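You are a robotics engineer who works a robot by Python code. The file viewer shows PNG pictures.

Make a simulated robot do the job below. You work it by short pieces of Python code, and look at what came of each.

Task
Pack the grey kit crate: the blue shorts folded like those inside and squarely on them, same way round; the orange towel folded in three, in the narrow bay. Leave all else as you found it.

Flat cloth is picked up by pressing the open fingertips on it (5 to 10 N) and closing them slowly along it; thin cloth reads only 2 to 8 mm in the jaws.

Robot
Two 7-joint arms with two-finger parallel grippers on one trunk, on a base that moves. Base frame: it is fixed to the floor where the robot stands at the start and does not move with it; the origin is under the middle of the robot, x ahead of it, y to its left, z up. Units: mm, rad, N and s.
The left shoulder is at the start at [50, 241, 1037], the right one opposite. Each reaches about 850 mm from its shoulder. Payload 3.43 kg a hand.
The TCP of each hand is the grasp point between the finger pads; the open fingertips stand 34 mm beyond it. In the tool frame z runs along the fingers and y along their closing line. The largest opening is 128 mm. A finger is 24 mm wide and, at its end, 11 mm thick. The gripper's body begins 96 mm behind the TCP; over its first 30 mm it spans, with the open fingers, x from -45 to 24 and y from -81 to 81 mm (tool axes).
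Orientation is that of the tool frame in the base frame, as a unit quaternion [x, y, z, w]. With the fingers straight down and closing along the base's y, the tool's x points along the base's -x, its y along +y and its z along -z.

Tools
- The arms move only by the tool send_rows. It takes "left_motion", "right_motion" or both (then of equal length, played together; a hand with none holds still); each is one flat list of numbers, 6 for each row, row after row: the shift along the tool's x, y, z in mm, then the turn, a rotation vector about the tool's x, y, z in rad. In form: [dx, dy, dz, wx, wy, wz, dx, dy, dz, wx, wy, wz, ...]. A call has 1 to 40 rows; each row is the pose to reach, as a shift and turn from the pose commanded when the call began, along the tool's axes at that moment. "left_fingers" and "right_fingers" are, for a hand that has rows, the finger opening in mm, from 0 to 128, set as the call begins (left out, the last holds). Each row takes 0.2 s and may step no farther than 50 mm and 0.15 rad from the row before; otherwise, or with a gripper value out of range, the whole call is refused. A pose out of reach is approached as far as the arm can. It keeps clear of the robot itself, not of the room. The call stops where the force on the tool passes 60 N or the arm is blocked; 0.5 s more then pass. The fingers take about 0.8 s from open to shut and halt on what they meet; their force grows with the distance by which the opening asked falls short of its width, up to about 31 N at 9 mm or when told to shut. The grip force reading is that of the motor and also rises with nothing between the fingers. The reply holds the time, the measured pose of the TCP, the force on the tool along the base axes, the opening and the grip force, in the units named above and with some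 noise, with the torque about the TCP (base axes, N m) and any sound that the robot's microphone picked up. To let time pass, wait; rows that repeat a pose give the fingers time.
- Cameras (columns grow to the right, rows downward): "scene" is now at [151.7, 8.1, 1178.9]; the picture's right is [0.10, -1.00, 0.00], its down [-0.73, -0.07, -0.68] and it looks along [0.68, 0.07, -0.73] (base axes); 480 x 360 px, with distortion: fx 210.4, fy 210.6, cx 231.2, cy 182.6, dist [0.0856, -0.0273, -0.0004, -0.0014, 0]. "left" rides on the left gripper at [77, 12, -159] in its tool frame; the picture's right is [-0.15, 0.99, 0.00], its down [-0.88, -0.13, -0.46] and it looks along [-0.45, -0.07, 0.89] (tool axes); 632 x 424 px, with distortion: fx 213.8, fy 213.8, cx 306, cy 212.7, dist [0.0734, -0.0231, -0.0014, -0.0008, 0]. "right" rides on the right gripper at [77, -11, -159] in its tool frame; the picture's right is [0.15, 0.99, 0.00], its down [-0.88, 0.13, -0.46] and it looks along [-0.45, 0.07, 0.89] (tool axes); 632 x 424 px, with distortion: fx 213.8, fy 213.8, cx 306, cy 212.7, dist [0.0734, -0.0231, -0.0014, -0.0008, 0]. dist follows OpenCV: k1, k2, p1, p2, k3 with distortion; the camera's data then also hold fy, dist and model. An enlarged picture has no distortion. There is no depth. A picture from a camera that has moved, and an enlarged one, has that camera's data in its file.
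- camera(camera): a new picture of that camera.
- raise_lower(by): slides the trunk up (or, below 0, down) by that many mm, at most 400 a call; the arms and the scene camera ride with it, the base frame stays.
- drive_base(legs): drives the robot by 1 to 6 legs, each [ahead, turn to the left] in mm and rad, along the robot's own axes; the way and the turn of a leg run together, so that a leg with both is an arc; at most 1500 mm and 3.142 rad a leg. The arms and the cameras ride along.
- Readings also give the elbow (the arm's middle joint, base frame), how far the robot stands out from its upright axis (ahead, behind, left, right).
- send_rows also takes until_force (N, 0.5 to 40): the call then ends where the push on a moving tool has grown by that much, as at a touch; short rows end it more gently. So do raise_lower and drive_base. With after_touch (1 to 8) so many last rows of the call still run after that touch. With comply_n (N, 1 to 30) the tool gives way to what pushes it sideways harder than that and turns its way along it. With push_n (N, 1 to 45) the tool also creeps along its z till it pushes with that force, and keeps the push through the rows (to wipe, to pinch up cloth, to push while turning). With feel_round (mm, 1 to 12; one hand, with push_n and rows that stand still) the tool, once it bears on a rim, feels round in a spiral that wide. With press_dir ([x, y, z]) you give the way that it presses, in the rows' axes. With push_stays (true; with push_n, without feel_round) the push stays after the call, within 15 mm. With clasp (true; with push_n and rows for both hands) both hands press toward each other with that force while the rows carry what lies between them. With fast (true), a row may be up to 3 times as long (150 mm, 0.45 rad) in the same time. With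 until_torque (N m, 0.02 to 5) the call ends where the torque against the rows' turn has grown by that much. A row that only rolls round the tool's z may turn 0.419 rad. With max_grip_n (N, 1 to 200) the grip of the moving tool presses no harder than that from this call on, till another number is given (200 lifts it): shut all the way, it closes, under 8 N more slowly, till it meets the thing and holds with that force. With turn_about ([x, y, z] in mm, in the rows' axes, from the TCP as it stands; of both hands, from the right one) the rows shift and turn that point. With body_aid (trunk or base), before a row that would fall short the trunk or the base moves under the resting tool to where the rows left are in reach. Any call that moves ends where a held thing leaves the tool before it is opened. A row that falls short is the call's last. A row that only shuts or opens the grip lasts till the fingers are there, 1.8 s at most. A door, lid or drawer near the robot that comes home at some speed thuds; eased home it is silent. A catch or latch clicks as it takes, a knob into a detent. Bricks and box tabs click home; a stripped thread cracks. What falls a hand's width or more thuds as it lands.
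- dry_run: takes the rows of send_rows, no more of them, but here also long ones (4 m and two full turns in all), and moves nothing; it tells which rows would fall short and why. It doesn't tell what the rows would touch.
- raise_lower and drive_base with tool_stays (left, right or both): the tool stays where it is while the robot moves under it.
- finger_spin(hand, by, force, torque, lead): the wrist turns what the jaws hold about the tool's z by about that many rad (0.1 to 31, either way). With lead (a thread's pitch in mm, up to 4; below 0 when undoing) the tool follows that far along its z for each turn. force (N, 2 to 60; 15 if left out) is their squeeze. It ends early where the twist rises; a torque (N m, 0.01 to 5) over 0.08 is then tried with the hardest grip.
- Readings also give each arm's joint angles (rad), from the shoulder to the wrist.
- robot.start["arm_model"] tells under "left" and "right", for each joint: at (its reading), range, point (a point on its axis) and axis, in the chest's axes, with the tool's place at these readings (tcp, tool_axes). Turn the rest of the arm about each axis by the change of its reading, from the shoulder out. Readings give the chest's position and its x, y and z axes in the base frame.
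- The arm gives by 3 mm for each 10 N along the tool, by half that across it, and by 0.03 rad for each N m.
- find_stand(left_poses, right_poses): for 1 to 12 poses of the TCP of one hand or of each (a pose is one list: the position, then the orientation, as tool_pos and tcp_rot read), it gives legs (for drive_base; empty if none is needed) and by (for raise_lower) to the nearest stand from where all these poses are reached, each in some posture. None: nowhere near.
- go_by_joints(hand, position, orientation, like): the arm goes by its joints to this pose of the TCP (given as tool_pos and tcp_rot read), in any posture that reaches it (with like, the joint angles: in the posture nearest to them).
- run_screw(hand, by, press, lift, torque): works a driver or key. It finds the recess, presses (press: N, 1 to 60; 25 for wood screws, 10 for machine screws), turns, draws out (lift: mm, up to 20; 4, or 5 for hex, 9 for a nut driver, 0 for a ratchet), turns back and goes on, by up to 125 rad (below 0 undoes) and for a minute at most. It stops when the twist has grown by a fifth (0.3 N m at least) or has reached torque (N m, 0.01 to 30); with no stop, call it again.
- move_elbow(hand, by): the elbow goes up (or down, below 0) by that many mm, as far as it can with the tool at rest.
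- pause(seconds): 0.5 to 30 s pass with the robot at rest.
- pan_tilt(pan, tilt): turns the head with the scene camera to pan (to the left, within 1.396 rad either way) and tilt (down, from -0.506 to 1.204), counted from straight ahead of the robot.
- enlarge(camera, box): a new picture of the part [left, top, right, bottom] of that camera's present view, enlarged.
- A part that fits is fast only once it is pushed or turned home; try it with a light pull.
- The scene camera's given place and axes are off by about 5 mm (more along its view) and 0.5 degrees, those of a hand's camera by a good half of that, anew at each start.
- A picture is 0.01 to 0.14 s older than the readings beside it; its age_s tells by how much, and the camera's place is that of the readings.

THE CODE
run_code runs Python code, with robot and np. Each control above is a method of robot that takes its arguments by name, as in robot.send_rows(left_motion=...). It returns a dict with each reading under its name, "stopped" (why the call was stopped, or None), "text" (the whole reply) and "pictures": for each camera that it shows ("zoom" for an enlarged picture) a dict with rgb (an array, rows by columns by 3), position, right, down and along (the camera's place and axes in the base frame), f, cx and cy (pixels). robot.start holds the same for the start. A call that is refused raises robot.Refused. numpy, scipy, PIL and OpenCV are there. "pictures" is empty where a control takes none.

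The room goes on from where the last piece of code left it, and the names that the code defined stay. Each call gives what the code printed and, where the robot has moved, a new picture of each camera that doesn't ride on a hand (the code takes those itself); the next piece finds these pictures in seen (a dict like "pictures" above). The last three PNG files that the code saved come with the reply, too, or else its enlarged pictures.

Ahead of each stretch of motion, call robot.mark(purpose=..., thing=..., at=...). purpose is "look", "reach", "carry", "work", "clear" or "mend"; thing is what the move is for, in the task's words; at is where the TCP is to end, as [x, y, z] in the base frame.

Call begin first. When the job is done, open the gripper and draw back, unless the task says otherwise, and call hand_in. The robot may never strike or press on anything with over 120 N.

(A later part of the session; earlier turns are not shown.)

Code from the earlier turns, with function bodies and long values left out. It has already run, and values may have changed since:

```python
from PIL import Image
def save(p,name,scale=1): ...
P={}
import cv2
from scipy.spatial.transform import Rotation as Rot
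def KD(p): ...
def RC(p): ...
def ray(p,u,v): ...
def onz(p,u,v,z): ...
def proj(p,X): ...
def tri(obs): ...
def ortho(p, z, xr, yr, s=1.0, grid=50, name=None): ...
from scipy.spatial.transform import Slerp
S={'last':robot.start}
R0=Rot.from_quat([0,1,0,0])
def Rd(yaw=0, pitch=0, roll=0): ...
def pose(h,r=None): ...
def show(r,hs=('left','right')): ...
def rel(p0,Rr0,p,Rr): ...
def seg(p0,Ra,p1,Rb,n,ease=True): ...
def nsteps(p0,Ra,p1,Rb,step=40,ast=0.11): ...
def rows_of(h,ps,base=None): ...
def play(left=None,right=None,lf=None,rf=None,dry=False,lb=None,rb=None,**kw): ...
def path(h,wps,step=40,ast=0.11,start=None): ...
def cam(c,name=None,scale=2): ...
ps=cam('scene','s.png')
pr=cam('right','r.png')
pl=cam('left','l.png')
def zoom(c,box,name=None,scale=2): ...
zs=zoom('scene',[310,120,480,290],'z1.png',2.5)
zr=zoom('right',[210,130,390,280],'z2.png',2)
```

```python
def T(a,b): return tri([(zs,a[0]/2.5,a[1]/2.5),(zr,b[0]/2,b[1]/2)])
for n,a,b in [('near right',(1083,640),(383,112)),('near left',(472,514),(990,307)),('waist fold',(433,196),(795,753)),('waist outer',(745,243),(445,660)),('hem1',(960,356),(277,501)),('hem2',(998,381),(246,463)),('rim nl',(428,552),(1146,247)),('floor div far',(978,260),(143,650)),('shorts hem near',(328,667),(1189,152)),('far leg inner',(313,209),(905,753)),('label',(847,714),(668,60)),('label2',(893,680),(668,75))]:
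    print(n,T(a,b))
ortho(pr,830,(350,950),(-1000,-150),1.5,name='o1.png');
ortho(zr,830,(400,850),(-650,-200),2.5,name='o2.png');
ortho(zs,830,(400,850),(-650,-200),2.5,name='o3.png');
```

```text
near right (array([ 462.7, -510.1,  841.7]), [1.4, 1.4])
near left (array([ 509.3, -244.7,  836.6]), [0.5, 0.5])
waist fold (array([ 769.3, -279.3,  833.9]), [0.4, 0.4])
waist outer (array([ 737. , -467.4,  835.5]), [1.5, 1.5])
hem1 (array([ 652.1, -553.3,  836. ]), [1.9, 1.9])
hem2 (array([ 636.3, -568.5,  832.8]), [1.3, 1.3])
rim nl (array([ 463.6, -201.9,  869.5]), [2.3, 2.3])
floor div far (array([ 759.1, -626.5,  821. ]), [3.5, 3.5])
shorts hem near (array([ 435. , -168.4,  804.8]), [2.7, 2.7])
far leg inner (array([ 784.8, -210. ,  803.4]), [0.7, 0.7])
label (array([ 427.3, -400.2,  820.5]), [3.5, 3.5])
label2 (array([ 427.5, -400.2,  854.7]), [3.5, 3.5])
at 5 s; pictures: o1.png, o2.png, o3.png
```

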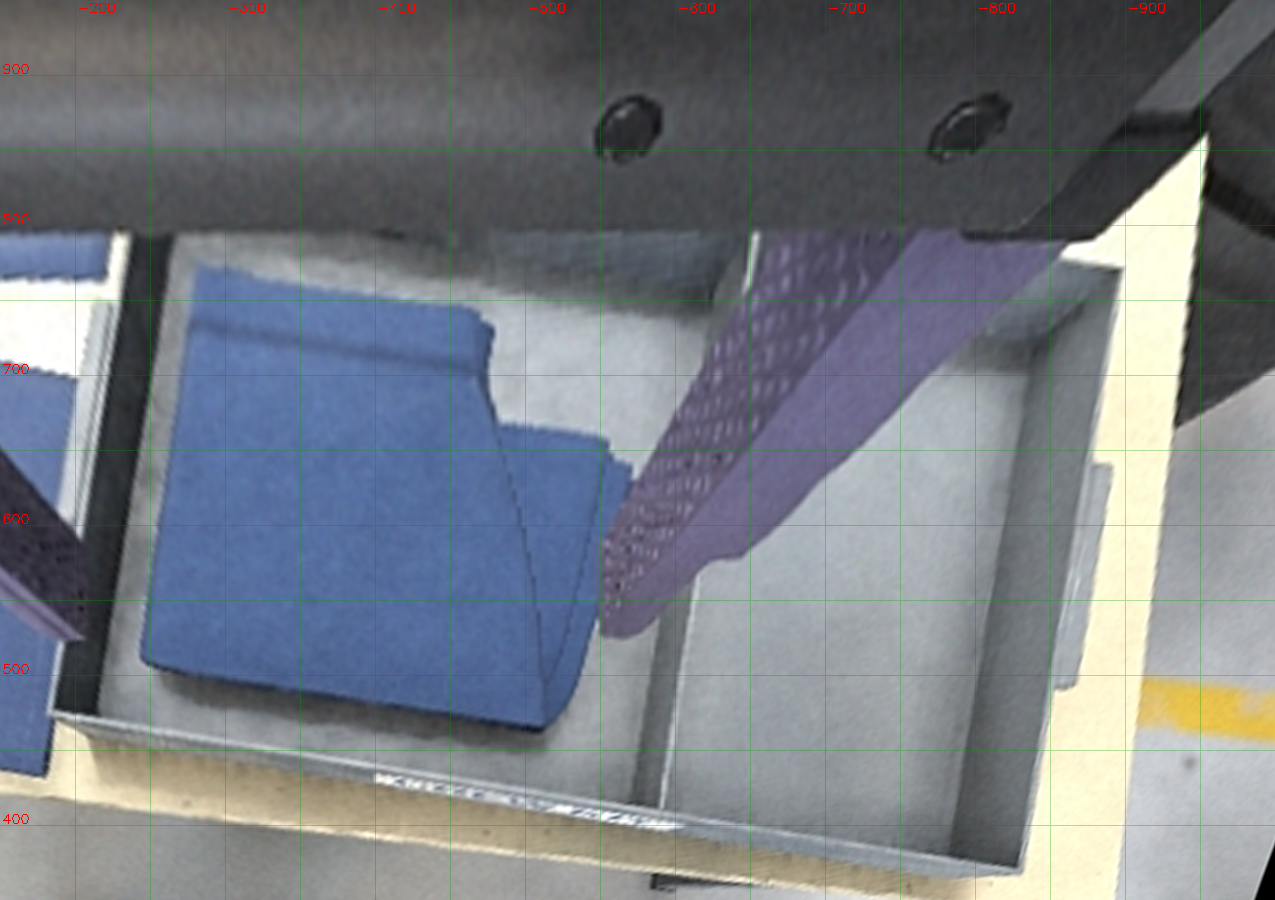

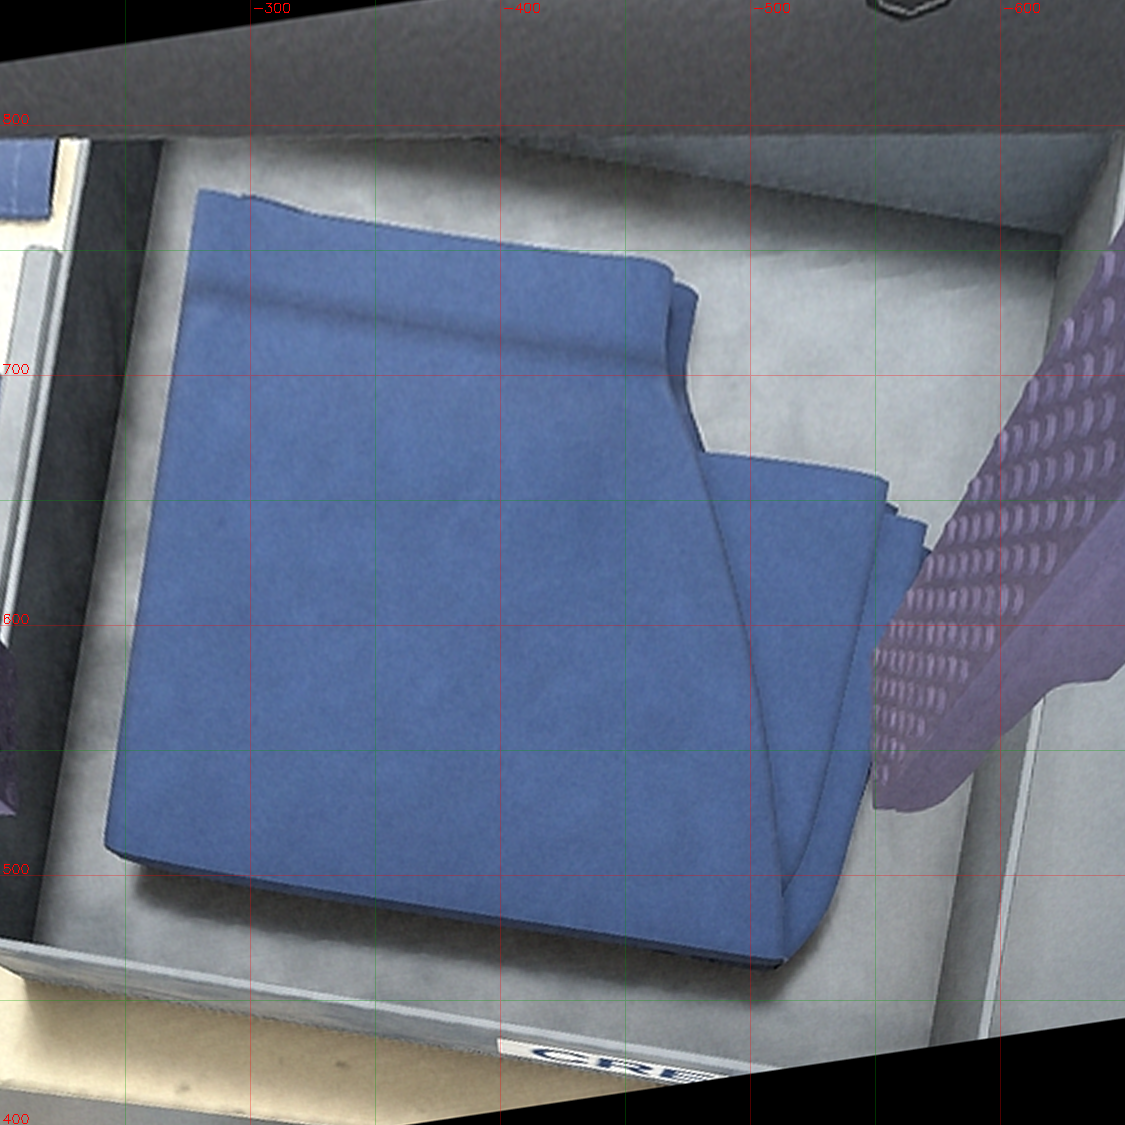

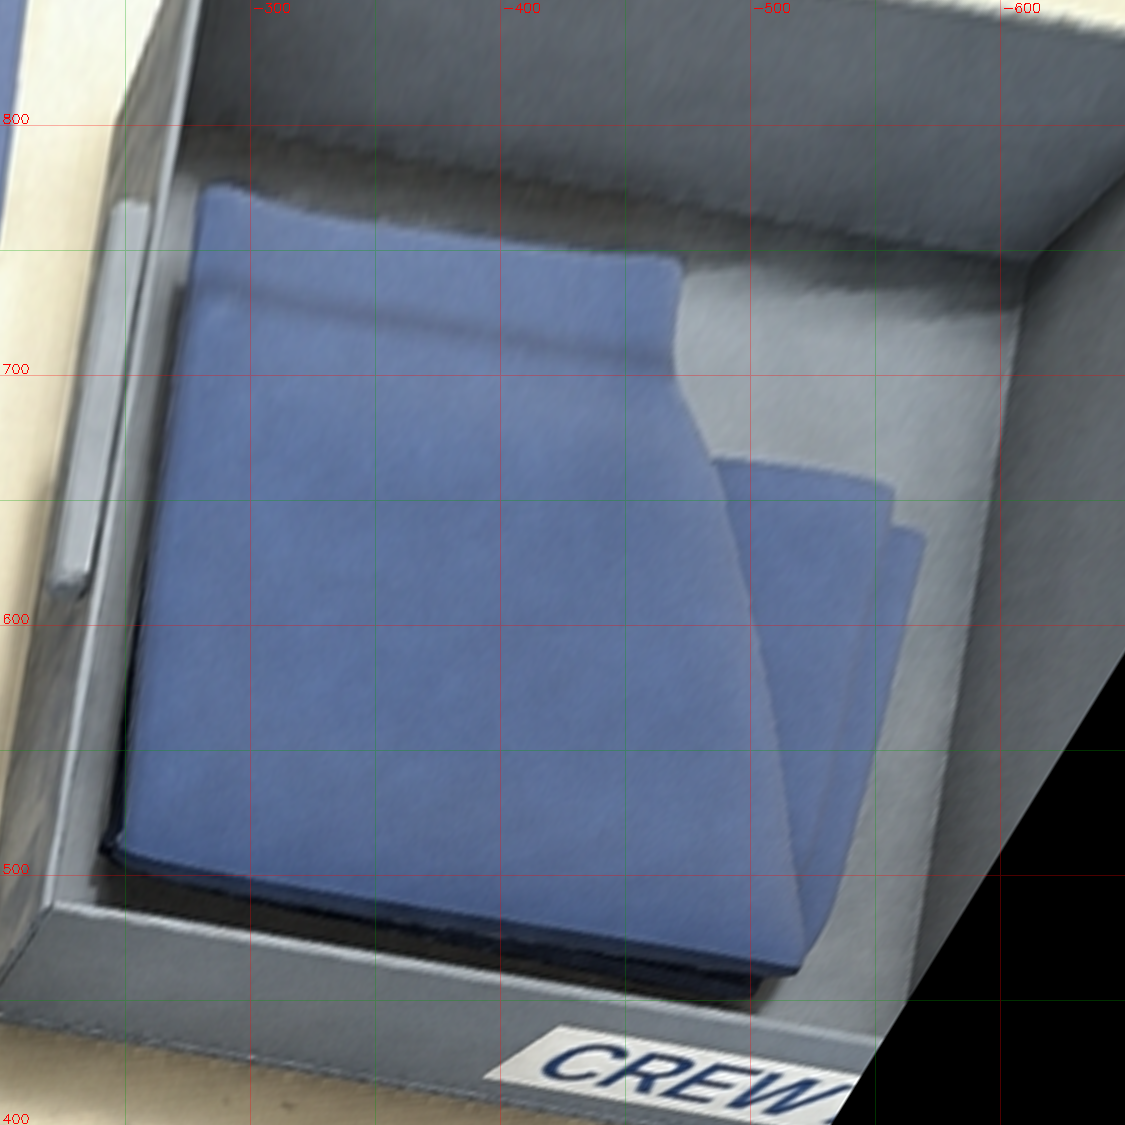

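```python
z1=zoom('scene',[150,105,320,255],'z1.png',2.5)
ortho(z1,803,(400,1130),(-300,360),1.5,name='o1.png');
z2=zoom('scene',[78,135,166,197],'z2.png',2.5)
```

```text
at 5 s; pictures: z1.png, o1.png, z2.png
```

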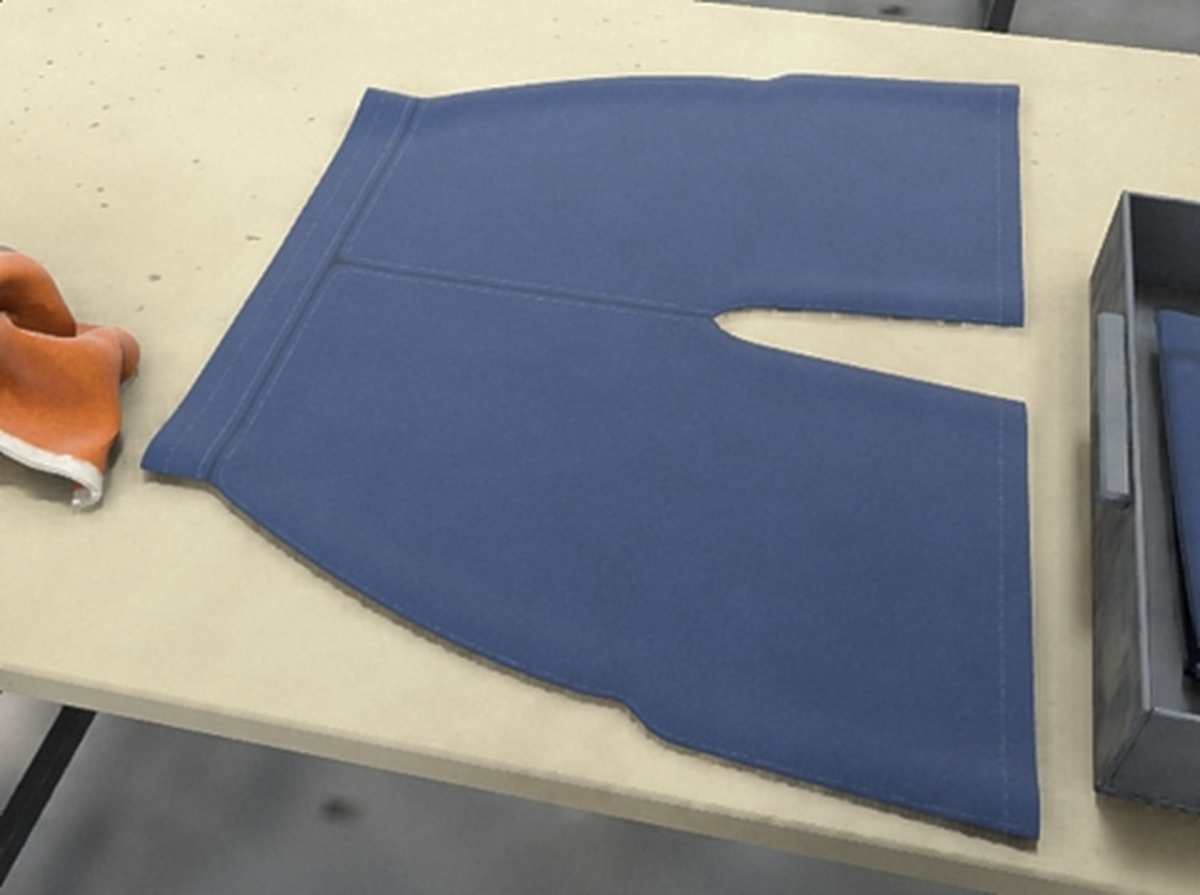

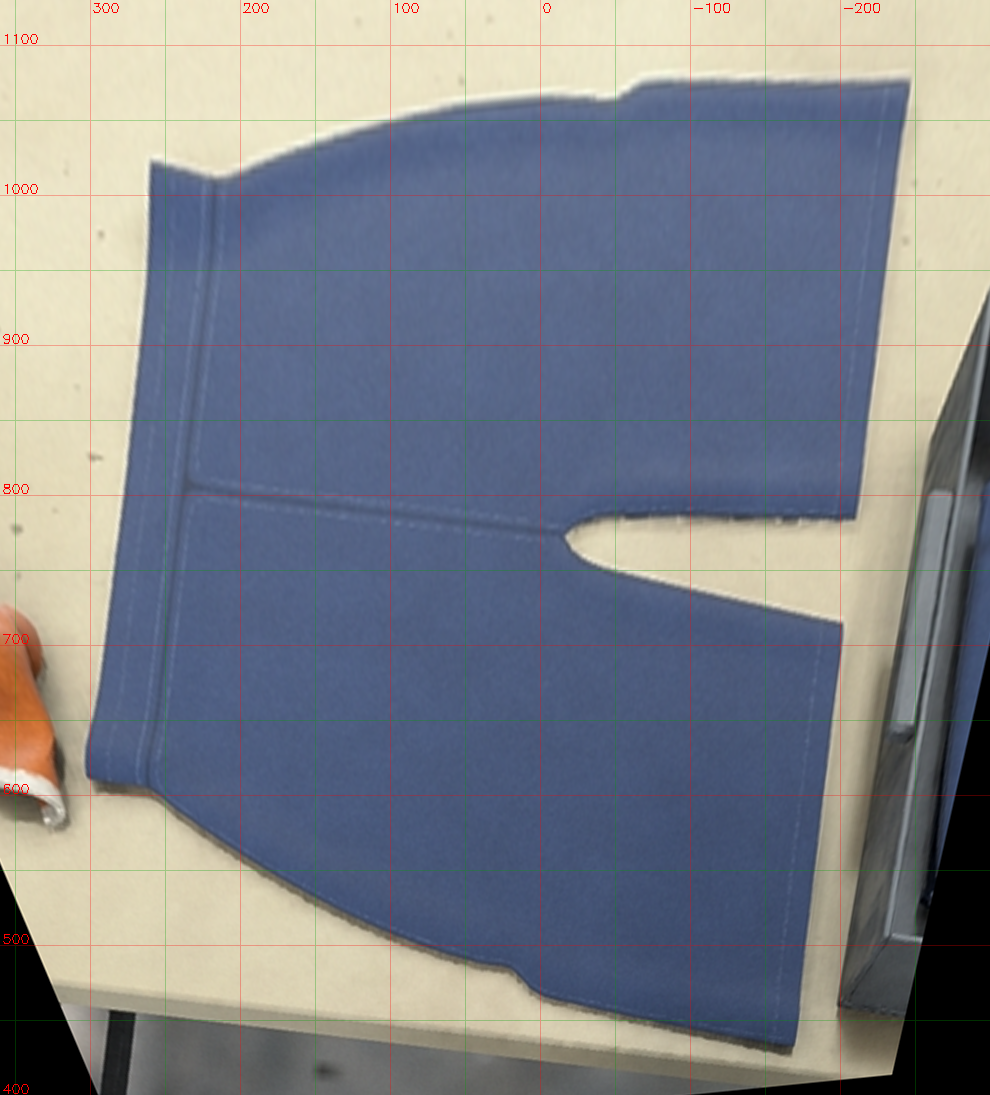

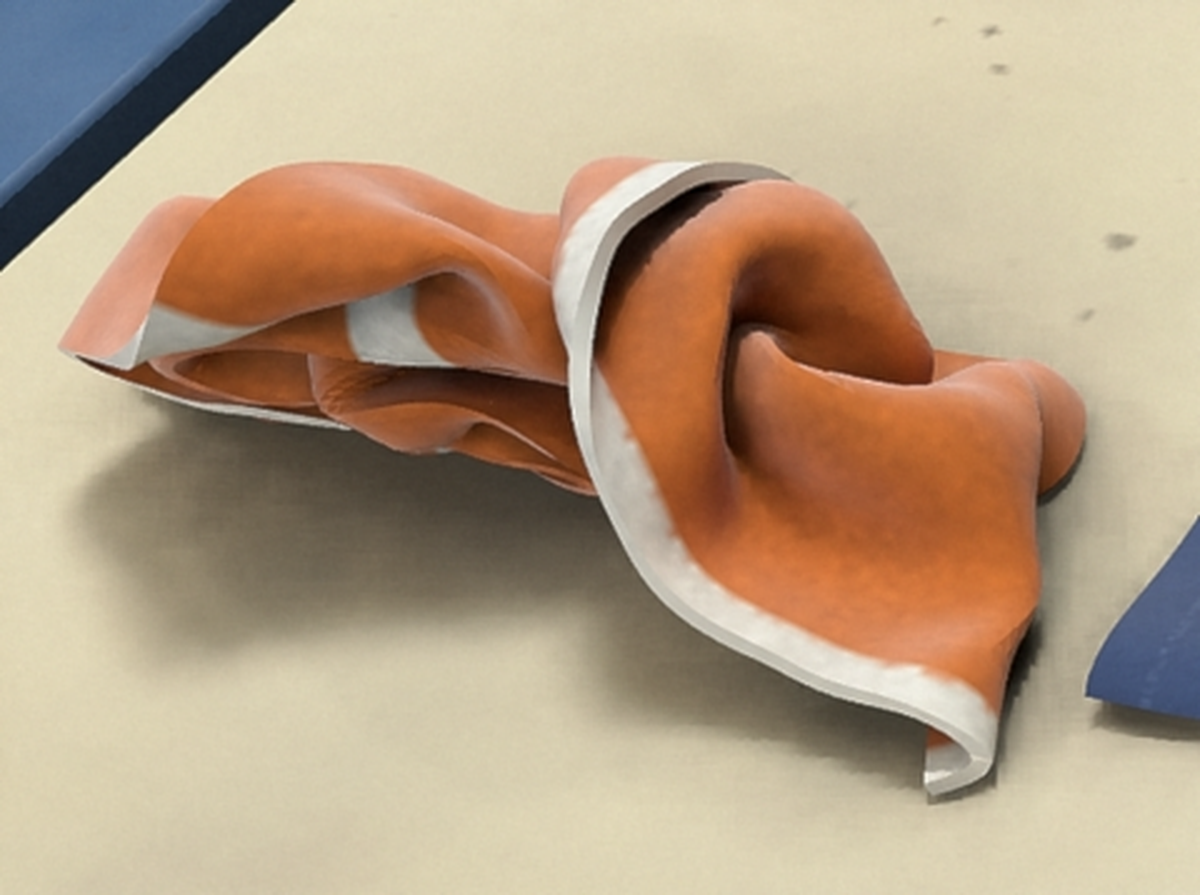

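```python
z3=zoom('left',[262,205,372,275],'z3.png',2)
z4=zoom('right',[520,222,632,298],'z4.png',2)
ortho(ps,801,(350,1300),(-400,750),1.0,name='o2.png');
```

```text
at 5 s; pictures: z3.png, z4.png, o2.png
```

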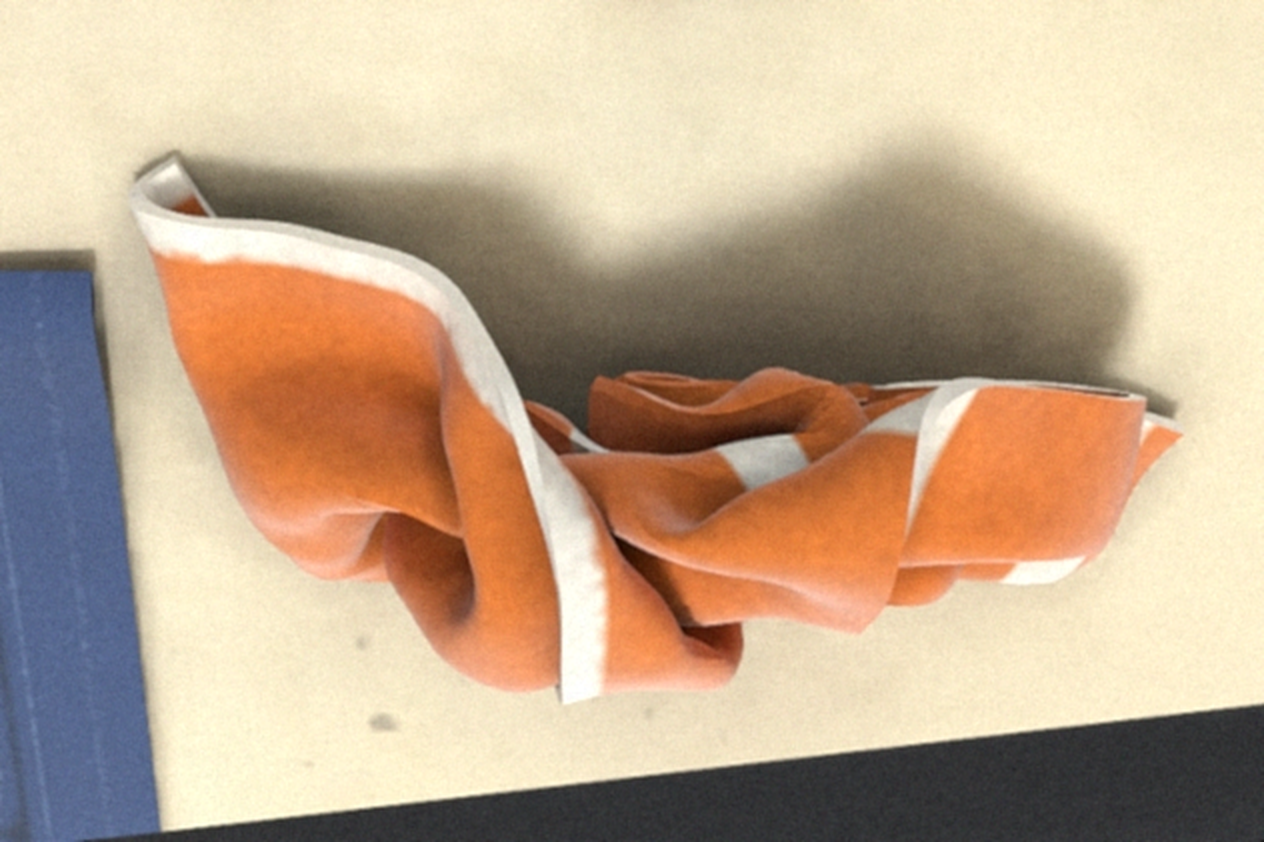

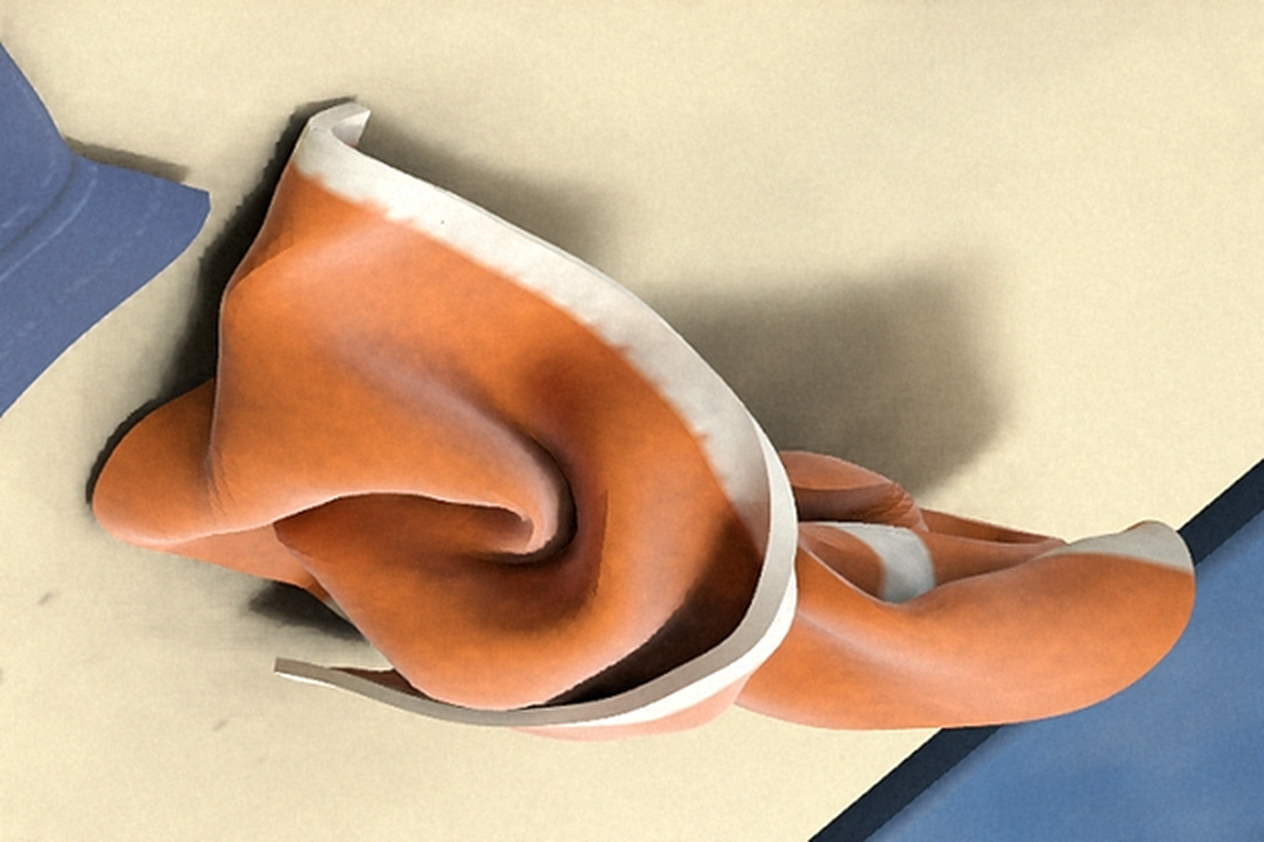

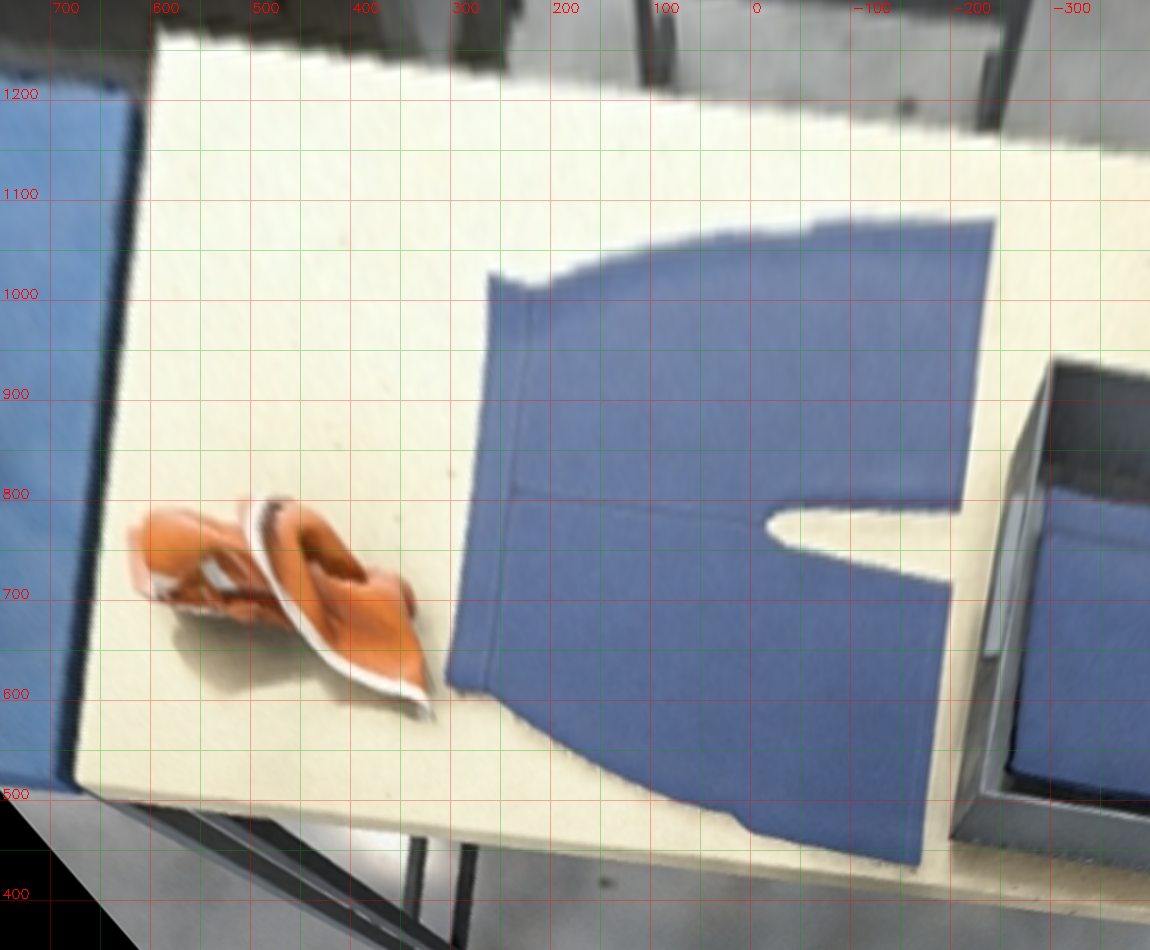

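```python
print('knee L',tri([(pl,410/2,135/2),(pr,960/2,112/2)]))
print('knee R',tri([(pl,255/2,158/2),(pr,803/2,90/2)]))
for pit in (0,20,30,40,50):
    L=[[1000,235,830]+list(Rd(-7,pit).as_quat()),[625,280,830]+list(Rd(-7,50).as_quat())]
    Rr=[[1055,-215,830]+list(Rd(-7,pit).as_quat()),[455,-140,830]+list(Rd(-7,pit).as_quat())]
    r=robot.find_stand(left_poses=[[float(v) for v in p] for p in L],right_poses=[[float(v) for v in p] for p in Rr])
    print(pit,r['text'])
print(S['last']['text'])
zz=zoom('right',[330,0,600,100],'z1.png',2)
zz=zoom('left',[0,0,270,100],'z2.png',2)
```

```text
knee L (array([154. , 121.9, 469.2]), [0.2, 0.2])
knee R (array([ 159.5, -140.1,  484.8]), [3.1, 3.1])
0 legs: None
by: None
20 legs: None
by: None
30 legs: None
by: None
40 legs: None
by: None
50 legs: None
by: None
t: 5.4
left_tool_pos: [373.7, 436.4, 1209.8]
left_tcp_rot: [-0.003, 1.0, 0.002, -0.001]
left_force: [-0.2, -0.1, -0.7]
left_moment: [0.0, -0.01, 0.02]
left_width: 128.1
left_gripper_force: 0.0
left_joint angles: [-0.099, 2.203, 0.382, 1.578, 2.213, -1.778, 0.236]
left_elbow: [87.0, 487.0, 1373.0]
right_tool_pos: [429.0, -400.3, 1179.9]
right_tcp_rot: [-0.001, 1.0, 0.0, -0.001]
right_force: [-0.7, -0.2, -0.7]
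right_moment: [0.18, -0.04, -0.15]
right_width: 128.1
right_gripper_force: 0.0
right_joint angles: [2.244, 1.082, -1.754, 1.515, -1.269, 2.0, -2.674]
right_elbow: [180.0, -506.0, 1286.0]
right joints allow a turn about the tool's z of: [5.76, -0.349]
trunk travel left (down, up): [-358.0, 43.0]
robot x, y, heading: [1.5, 2.9, 0.002]
stands out: [480.0, 280.0, 560.0, 570.0]
chest position: [0.0, 0.1, 1187.1]
chest axes: [[1.0, 0.0, 0.0], [0.0, 1.0, -0.0001], [0.0, 0.0001, 1.0]]
head pan, tilt: [0.099, 0.822]
at 5 s; pictures: scene, z1.png, z2.png
```

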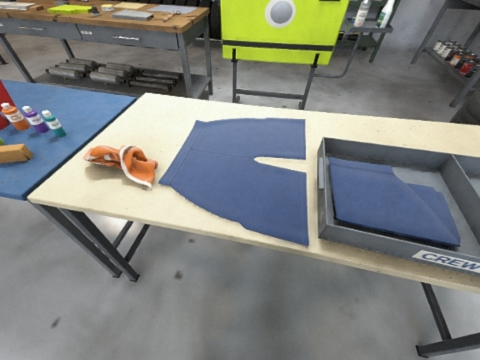

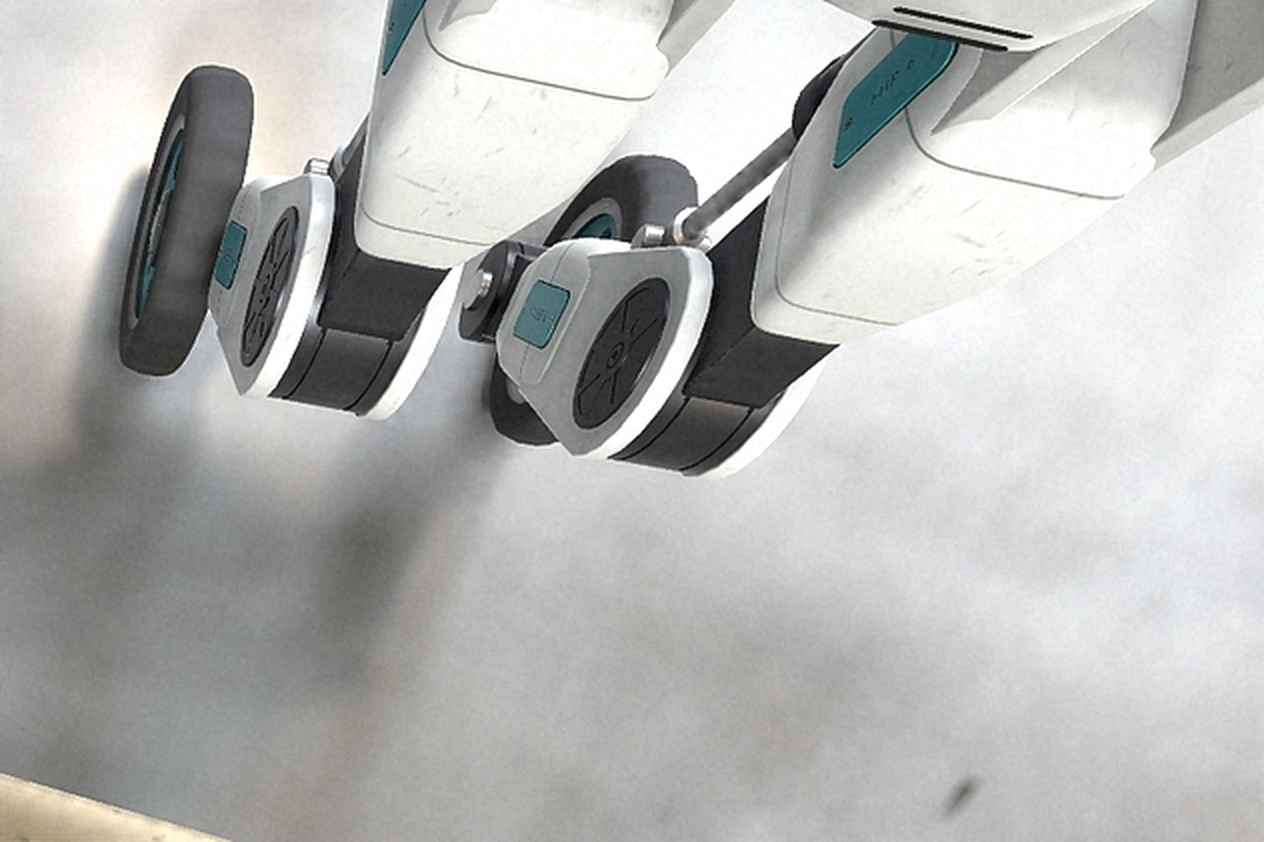

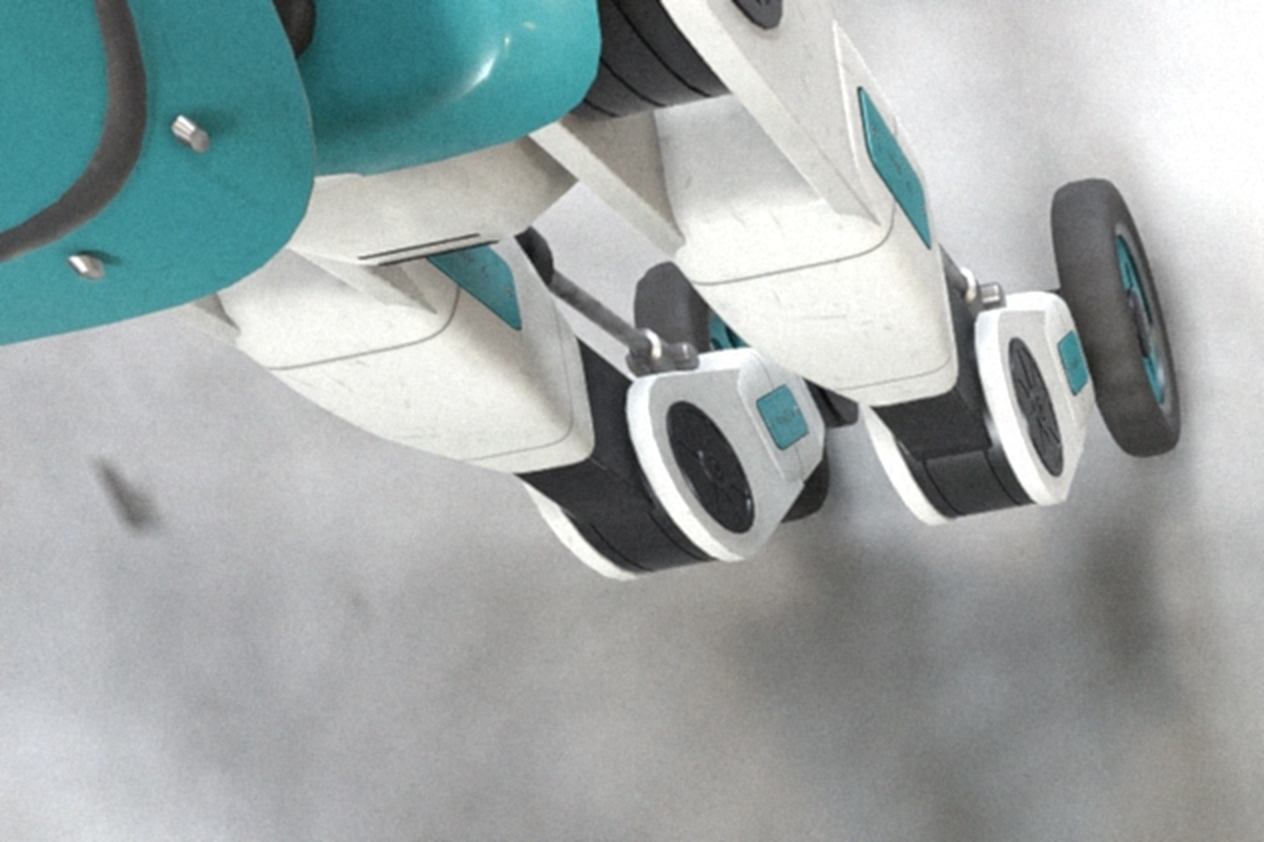

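```python
zl_=zz; zr_=zoom('right',[330,0,600,100])
import os
print(zl_['rgb'].shape,zr_['rgb'].shape)
for n,a,b in [('slot l',(478,236),(895,8)),('slot l2',(478,236),(1031,36)),('slot r',(362,258),(895,8)),('slot r2',(362,258),(1031,36)),('thighL',(700,283),(485,88)),('thighR',(275,370),(1120,196)),('kneeL',(935,522),(385,418)),('kneeL2',(1045,503),(250,397))]:
    print(n,tri([(zl_,a[0]/2,a[1]/2),(zr_,b[0]/2,b[1]/2)]))
# chest screws from the first pictures
print('screw',tri([(P['left'],27/2,29/2),(P['right'],727/2,57/2)]))
AM=robot.start['arm_model']
def fk(h,q,pts=False):
    m=AM[h];Rr=np.eye(3);t=np.zeros(3);PP=[]
    for i in range(7):
        a=np.array(m['axis'][i]);p=np.array(m['point'][i]);PP.append(Rr@p+t)
        Ri=Rot.from_rotvec(a/np.linalg.norm(a)*(q[i]-m['at'][i])).as_matrix()
        t=Rr@(p-Ri@p)+t;Rr=Rr@Ri
    X=Rr@np.array(m['tcp'])+t;A=Rr@np.array(m['tool_axes']).T
    return (X,A,PP) if pts else (X,A)
X,A=fk('right',S['last']['right_joint angles']);print(X+S['last']['chest position'],A.round(2))
from scipy.optimize import least_squares
def ik(h,p,Rr,q0=None,tries=6,margin=0.03):
    rg=np.array(AM[h]['range']);lo,hi=rg[:,0]+margin,rg[:,1]-margin;Rm=Rr.as_matrix();best=None
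    rs=np.random.RandomState(0)
    for k in range(tries):
        q=np.clip(q0,lo+1e-3,hi-1e-3) if (k==0 and q0 is not None) else rs.uniform(lo,hi)
        def f(x):
            X,A=fk(h,x);return np.r_[X-p,200*Rot.from_matrix(A@Rm.T).as_rotvec(),0.3*(x-q)]
        s=least_squares(f,q,bounds=(lo,hi),max_nfev=60);e=np.linalg.norm(s.fun[:6])
        if best is None or e<best[0]:best=(e,s.x)
        if e<1:break
    return best
import time;t0=time.time()
for ch in (1187,1100):
  for pit in (0,20,30,40,50):
    out=[]
    for x in (650,700,750,780,810,840):
        e,q=ik('left',np.array([x,241,830-ch]),Rd(0,pit),S['last']['left_joint angles'],tries=2);out.append(round(e))
    print(ch,pit,out)
print(time.time()-t0)
```

```text
(421, 632, 3) (421, 632, 3)
slot l (array([ 39.4,  -3.7, 690.4]), [5.1, 5.1])
slot l2 (array([ 59.3,  28.3, 737.6]), [2.8, 2.8])
slot r (array([ 58.8, -31.9, 735.9]), [2.5, 2.5])
slot r2 (array([ 7.620e+01, -1.000e-01,  7.771e+02]), [0.5, 0.5])
thighL (array([-32.1, -60.6, 378.8]), [9.4, 9.4])
thighR (array([139. ,   3.8, 853.2]), [6.4, 6.4])
kneeL (array([116.9,  -1.7, 217.6]), [8.0, 8.0])
kneeL2 (array([  42.8,  -18. , -199.3]), [19.9, 19.9])
screw (array([141.5,  78.6, 836.5]), [3.2, 3.2])
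[ 429.22204496 -400.13757999 1179.64919162] [[-1. -0. -0.]
 [-0.  1. -0.]
 [ 0. -0. -1.]]
1187 0 [30, 34, 67, 87, 107, 128]
1187 20 [0, 0, 17, 38, 60, 82]
1187 30 [0, 0, 0, 15, 38, 62]
1187 40 [0, 0, 0, 0, 19, 44]
1187 50 [0, 0, 0, 0, 3, 29]
1100 0 [32, 27, 59, 79, 99, 120]
1100 20 [0, 0, 8, 28, 49, 71]
1100 30 [0, 0, 0, 4, 26, 48]
1100 40 [0, 0, 0, 0, 3, 27]
1100 50 [0, 0, 0, 0, 0, 8]
27.035744428634644
at 5 s; pictures: 030_zoom.png
```

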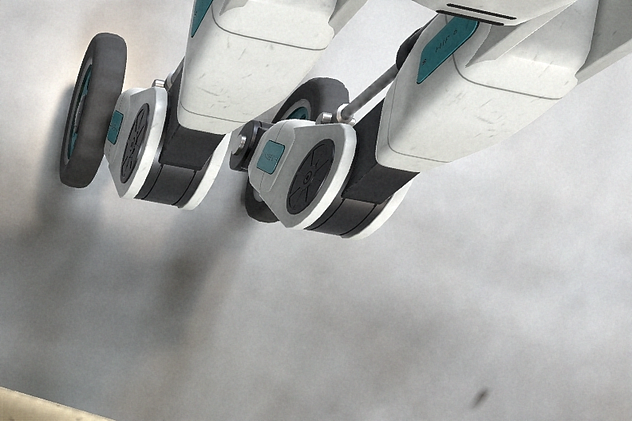

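```python
for n,a,b in [('thighL mid',(790,272),(1030,180)),('thighR mid',(350,352),(560,96)),('thighL low',(890,385),(830,318)),('kneeL',(990,512),(655,468)),('kneeR',(675,568),(320,408)),('thighL top',(770,230),(1060,130))]:
    print(n,tri([(zl_,a[0]/2,a[1]/2),(zr_,b[0]/2,b[1]/2)]))
TH=np.radians(-7.1); U=np.array([np.cos(TH),np.sin(TH),0]); V=np.array([-np.sin(TH),np.cos(TH),0]); Z=np.array([0,0,1.])
def W(u,v,z): return u*U+v*V+z*Z
def uv(p): p=np.array(p,float); return np.array([p@U,p@V,p[2]]).round(1)
def orthoT(p,z,ur,vr,s=1.0,grid=50,name=None,marks=()):
    q=dict(p); M=np.array([U,V,Z])
    for k in ('position','right','down','along'): q[k]=M@np.array(p[k],float)
    im=ortho(q,z,ur,vr,s,grid,name)
    if name and len(marks):
        a=np.array(Image.open(name))
        for poly in marks:
            pts=np.array([[(vr[1]-b)*s,(ur[1]-a_)*s] for a_,b in poly]).round().astype(np.int32)
            if len(pts)==1: cv2.circle(a,tuple(int(k) for k in pts[0]),4,(255,255,0),1)
            else: cv2.polylines(a,[pts],True,(255,255,0),1)
        Image.fromarray(a).save(name)
    return im
orthoT(ps,800,(380,1250),(-700,800),0.9,name='o1.png')
orthoT(pl,800,(0,850),(-400,800),1.0,name='o2.png')
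orthoT(pr,800,(0,900),(-900,400),1.0,name='o3.png');
```

```text
thighL mid (array([ 63. , 128.4, 646.3]), [3.4, 3.4])
thighR mid (array([  67.7, -123.6,  654.3]), [0.4, 0.4])
thighL low (array([ 95.9, 125.8, 548.5]), [2.4, 2.4])
kneeL (array([155.8, 127. , 431.7]), [1.0, 1.0])
kneeR (array([ 157.6, -129.4,  435.1]), [0.4, 0.4])
thighL top (array([ 46.2, 127.2, 651.1]), [3.7, 3.7])
at 5 s; pictures: o1.png, o2.png, o3.png
```

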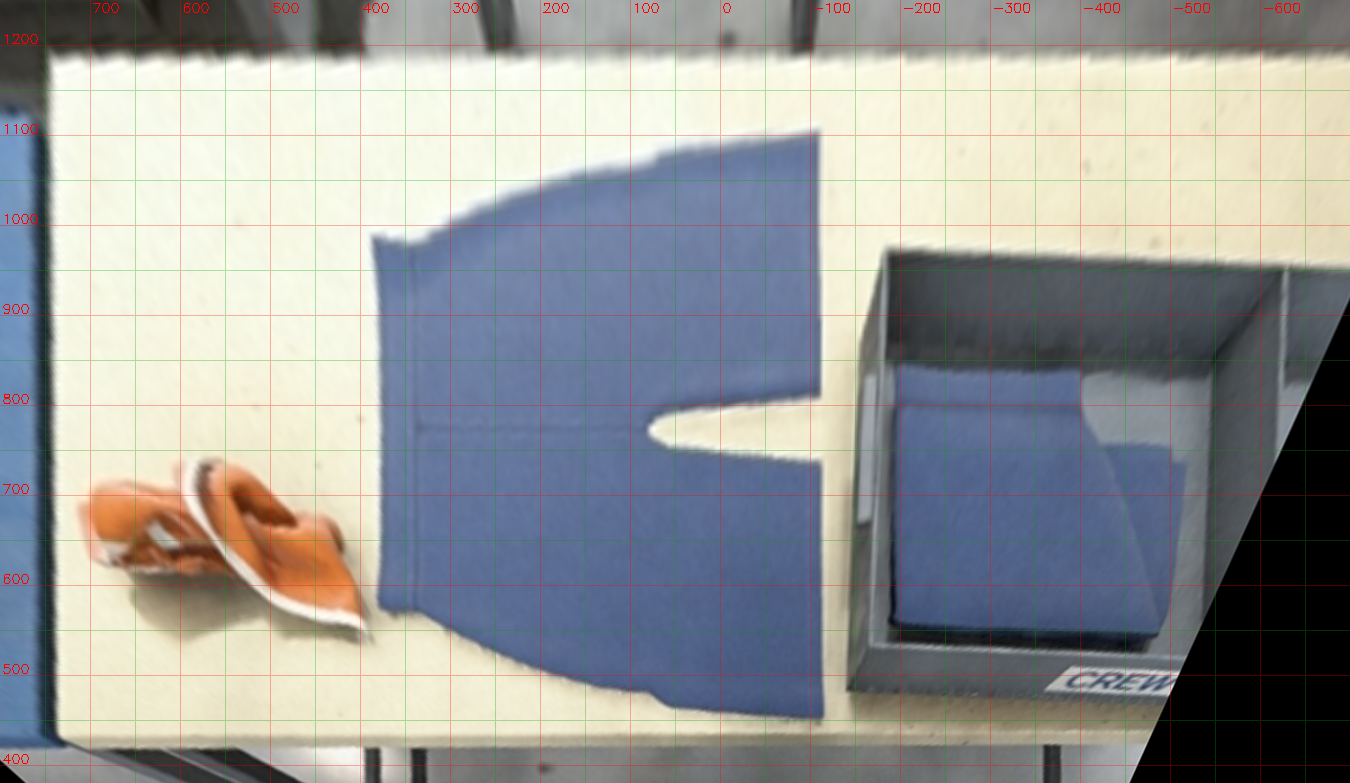

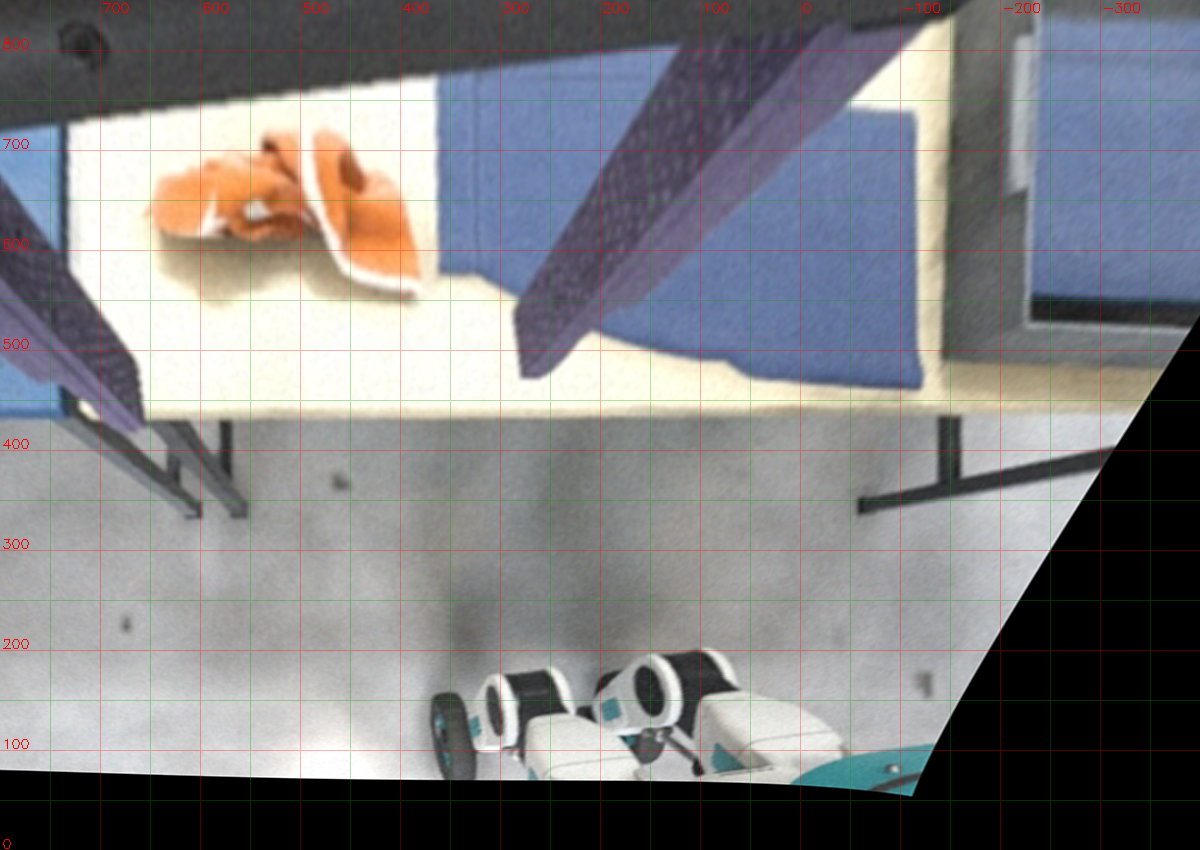

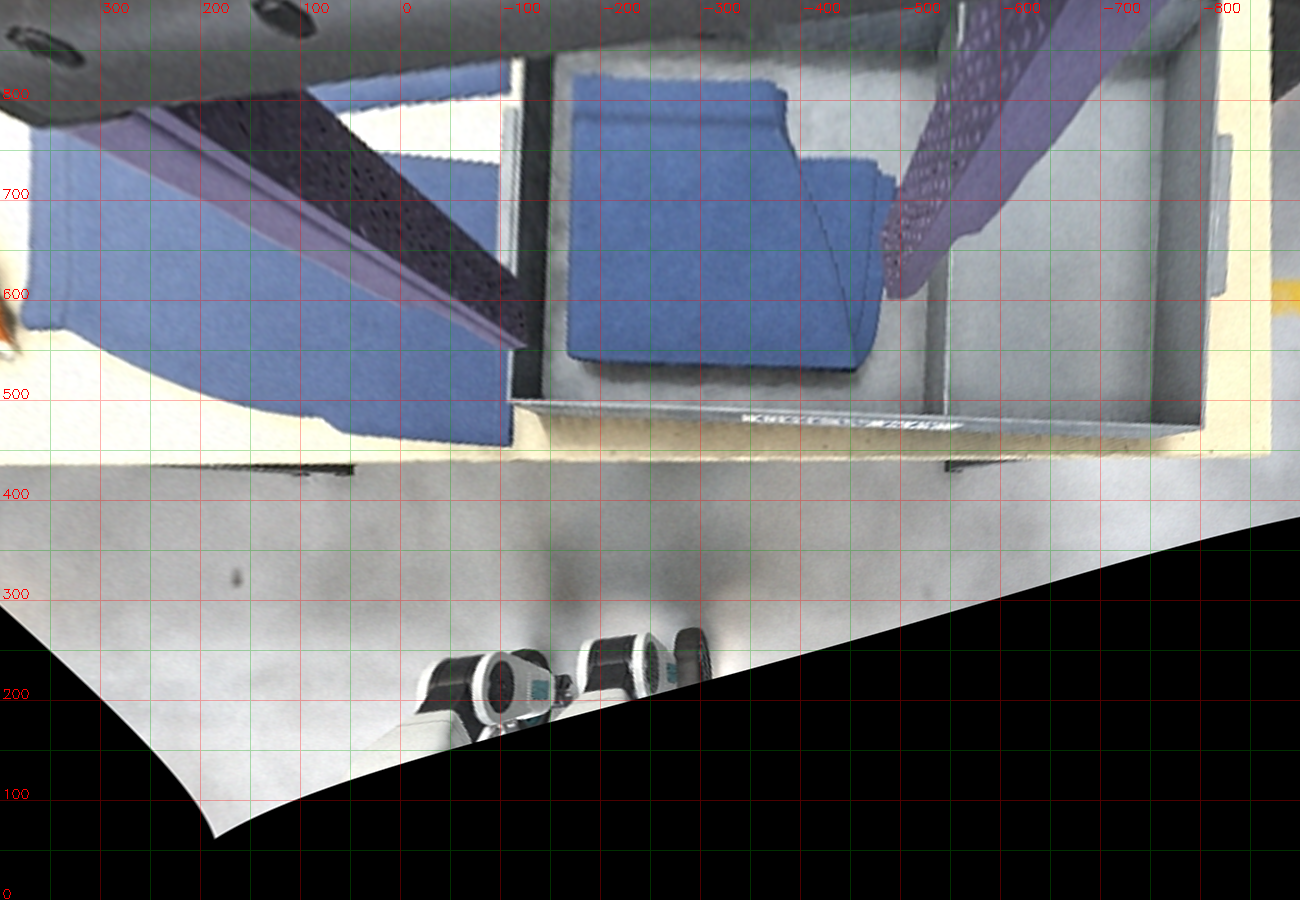

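```python
def basepose(r=None):
    r=r or S['last']; return np.array(r['robot x, y, heading'],float)
def arc_to(xy,hd):
    b=basepose(); d=np.array(xy[:2])-b[:2]; ch=np.arctan2(d[1],d[0]); L=np.linalg.norm(d)
    a=2*ch-hd; turn=hd-a
    s=L*(turn/2)/np.sin(turn/2) if abs(turn)>1e-4 else L
    return [[0,float(a-b[2])],[float(s),float(turn)]]
legs=arc_to(W(305,130,0),TH); print(legs)
robot.mark(purpose='reach',thing='blue shorts',at=[float(v) for v in W(1078,-75,830)])
r=show(robot.drive_base(legs=legs)); b=basepose(); print(b,uv([b[0],b[1],0]),np.degrees(b[2]),r['stands out'],r['chest position'])
ps=cam('scene','s.png'); pl=cam('left','l.png'); pr=cam('right','r.png')
```

```text
[[0, 0.6654822118266542], [338.07097089832, -0.7914005887182516]]
t 10.0 stopped None
  left [745.9, 476.2, 1209.4] [0.06, 0.998, 0.002, -0.002] F [0.2, 0.4, 0.0] w 128.1 g 0.1 elb [468.0, 562.0, 1373.0]
  right [697.1, -361.2, 1180.5] [0.062, 0.998, -0.001, 0.0] F [-2.2, -1.1, 0.2] w 128.1 g 0.1 elb [436.0, -434.0, 1286.0]
[ 3.183e+02  9.210e+01 -1.220e-01] [304.5 130.7   0. ] -6.990085100596043 [480.0, 280.0, 560.0, 570.0] [320.8, 89.7, 1187.1]
at 10 s; pictures: scene, s.png, l.png, r.png
```

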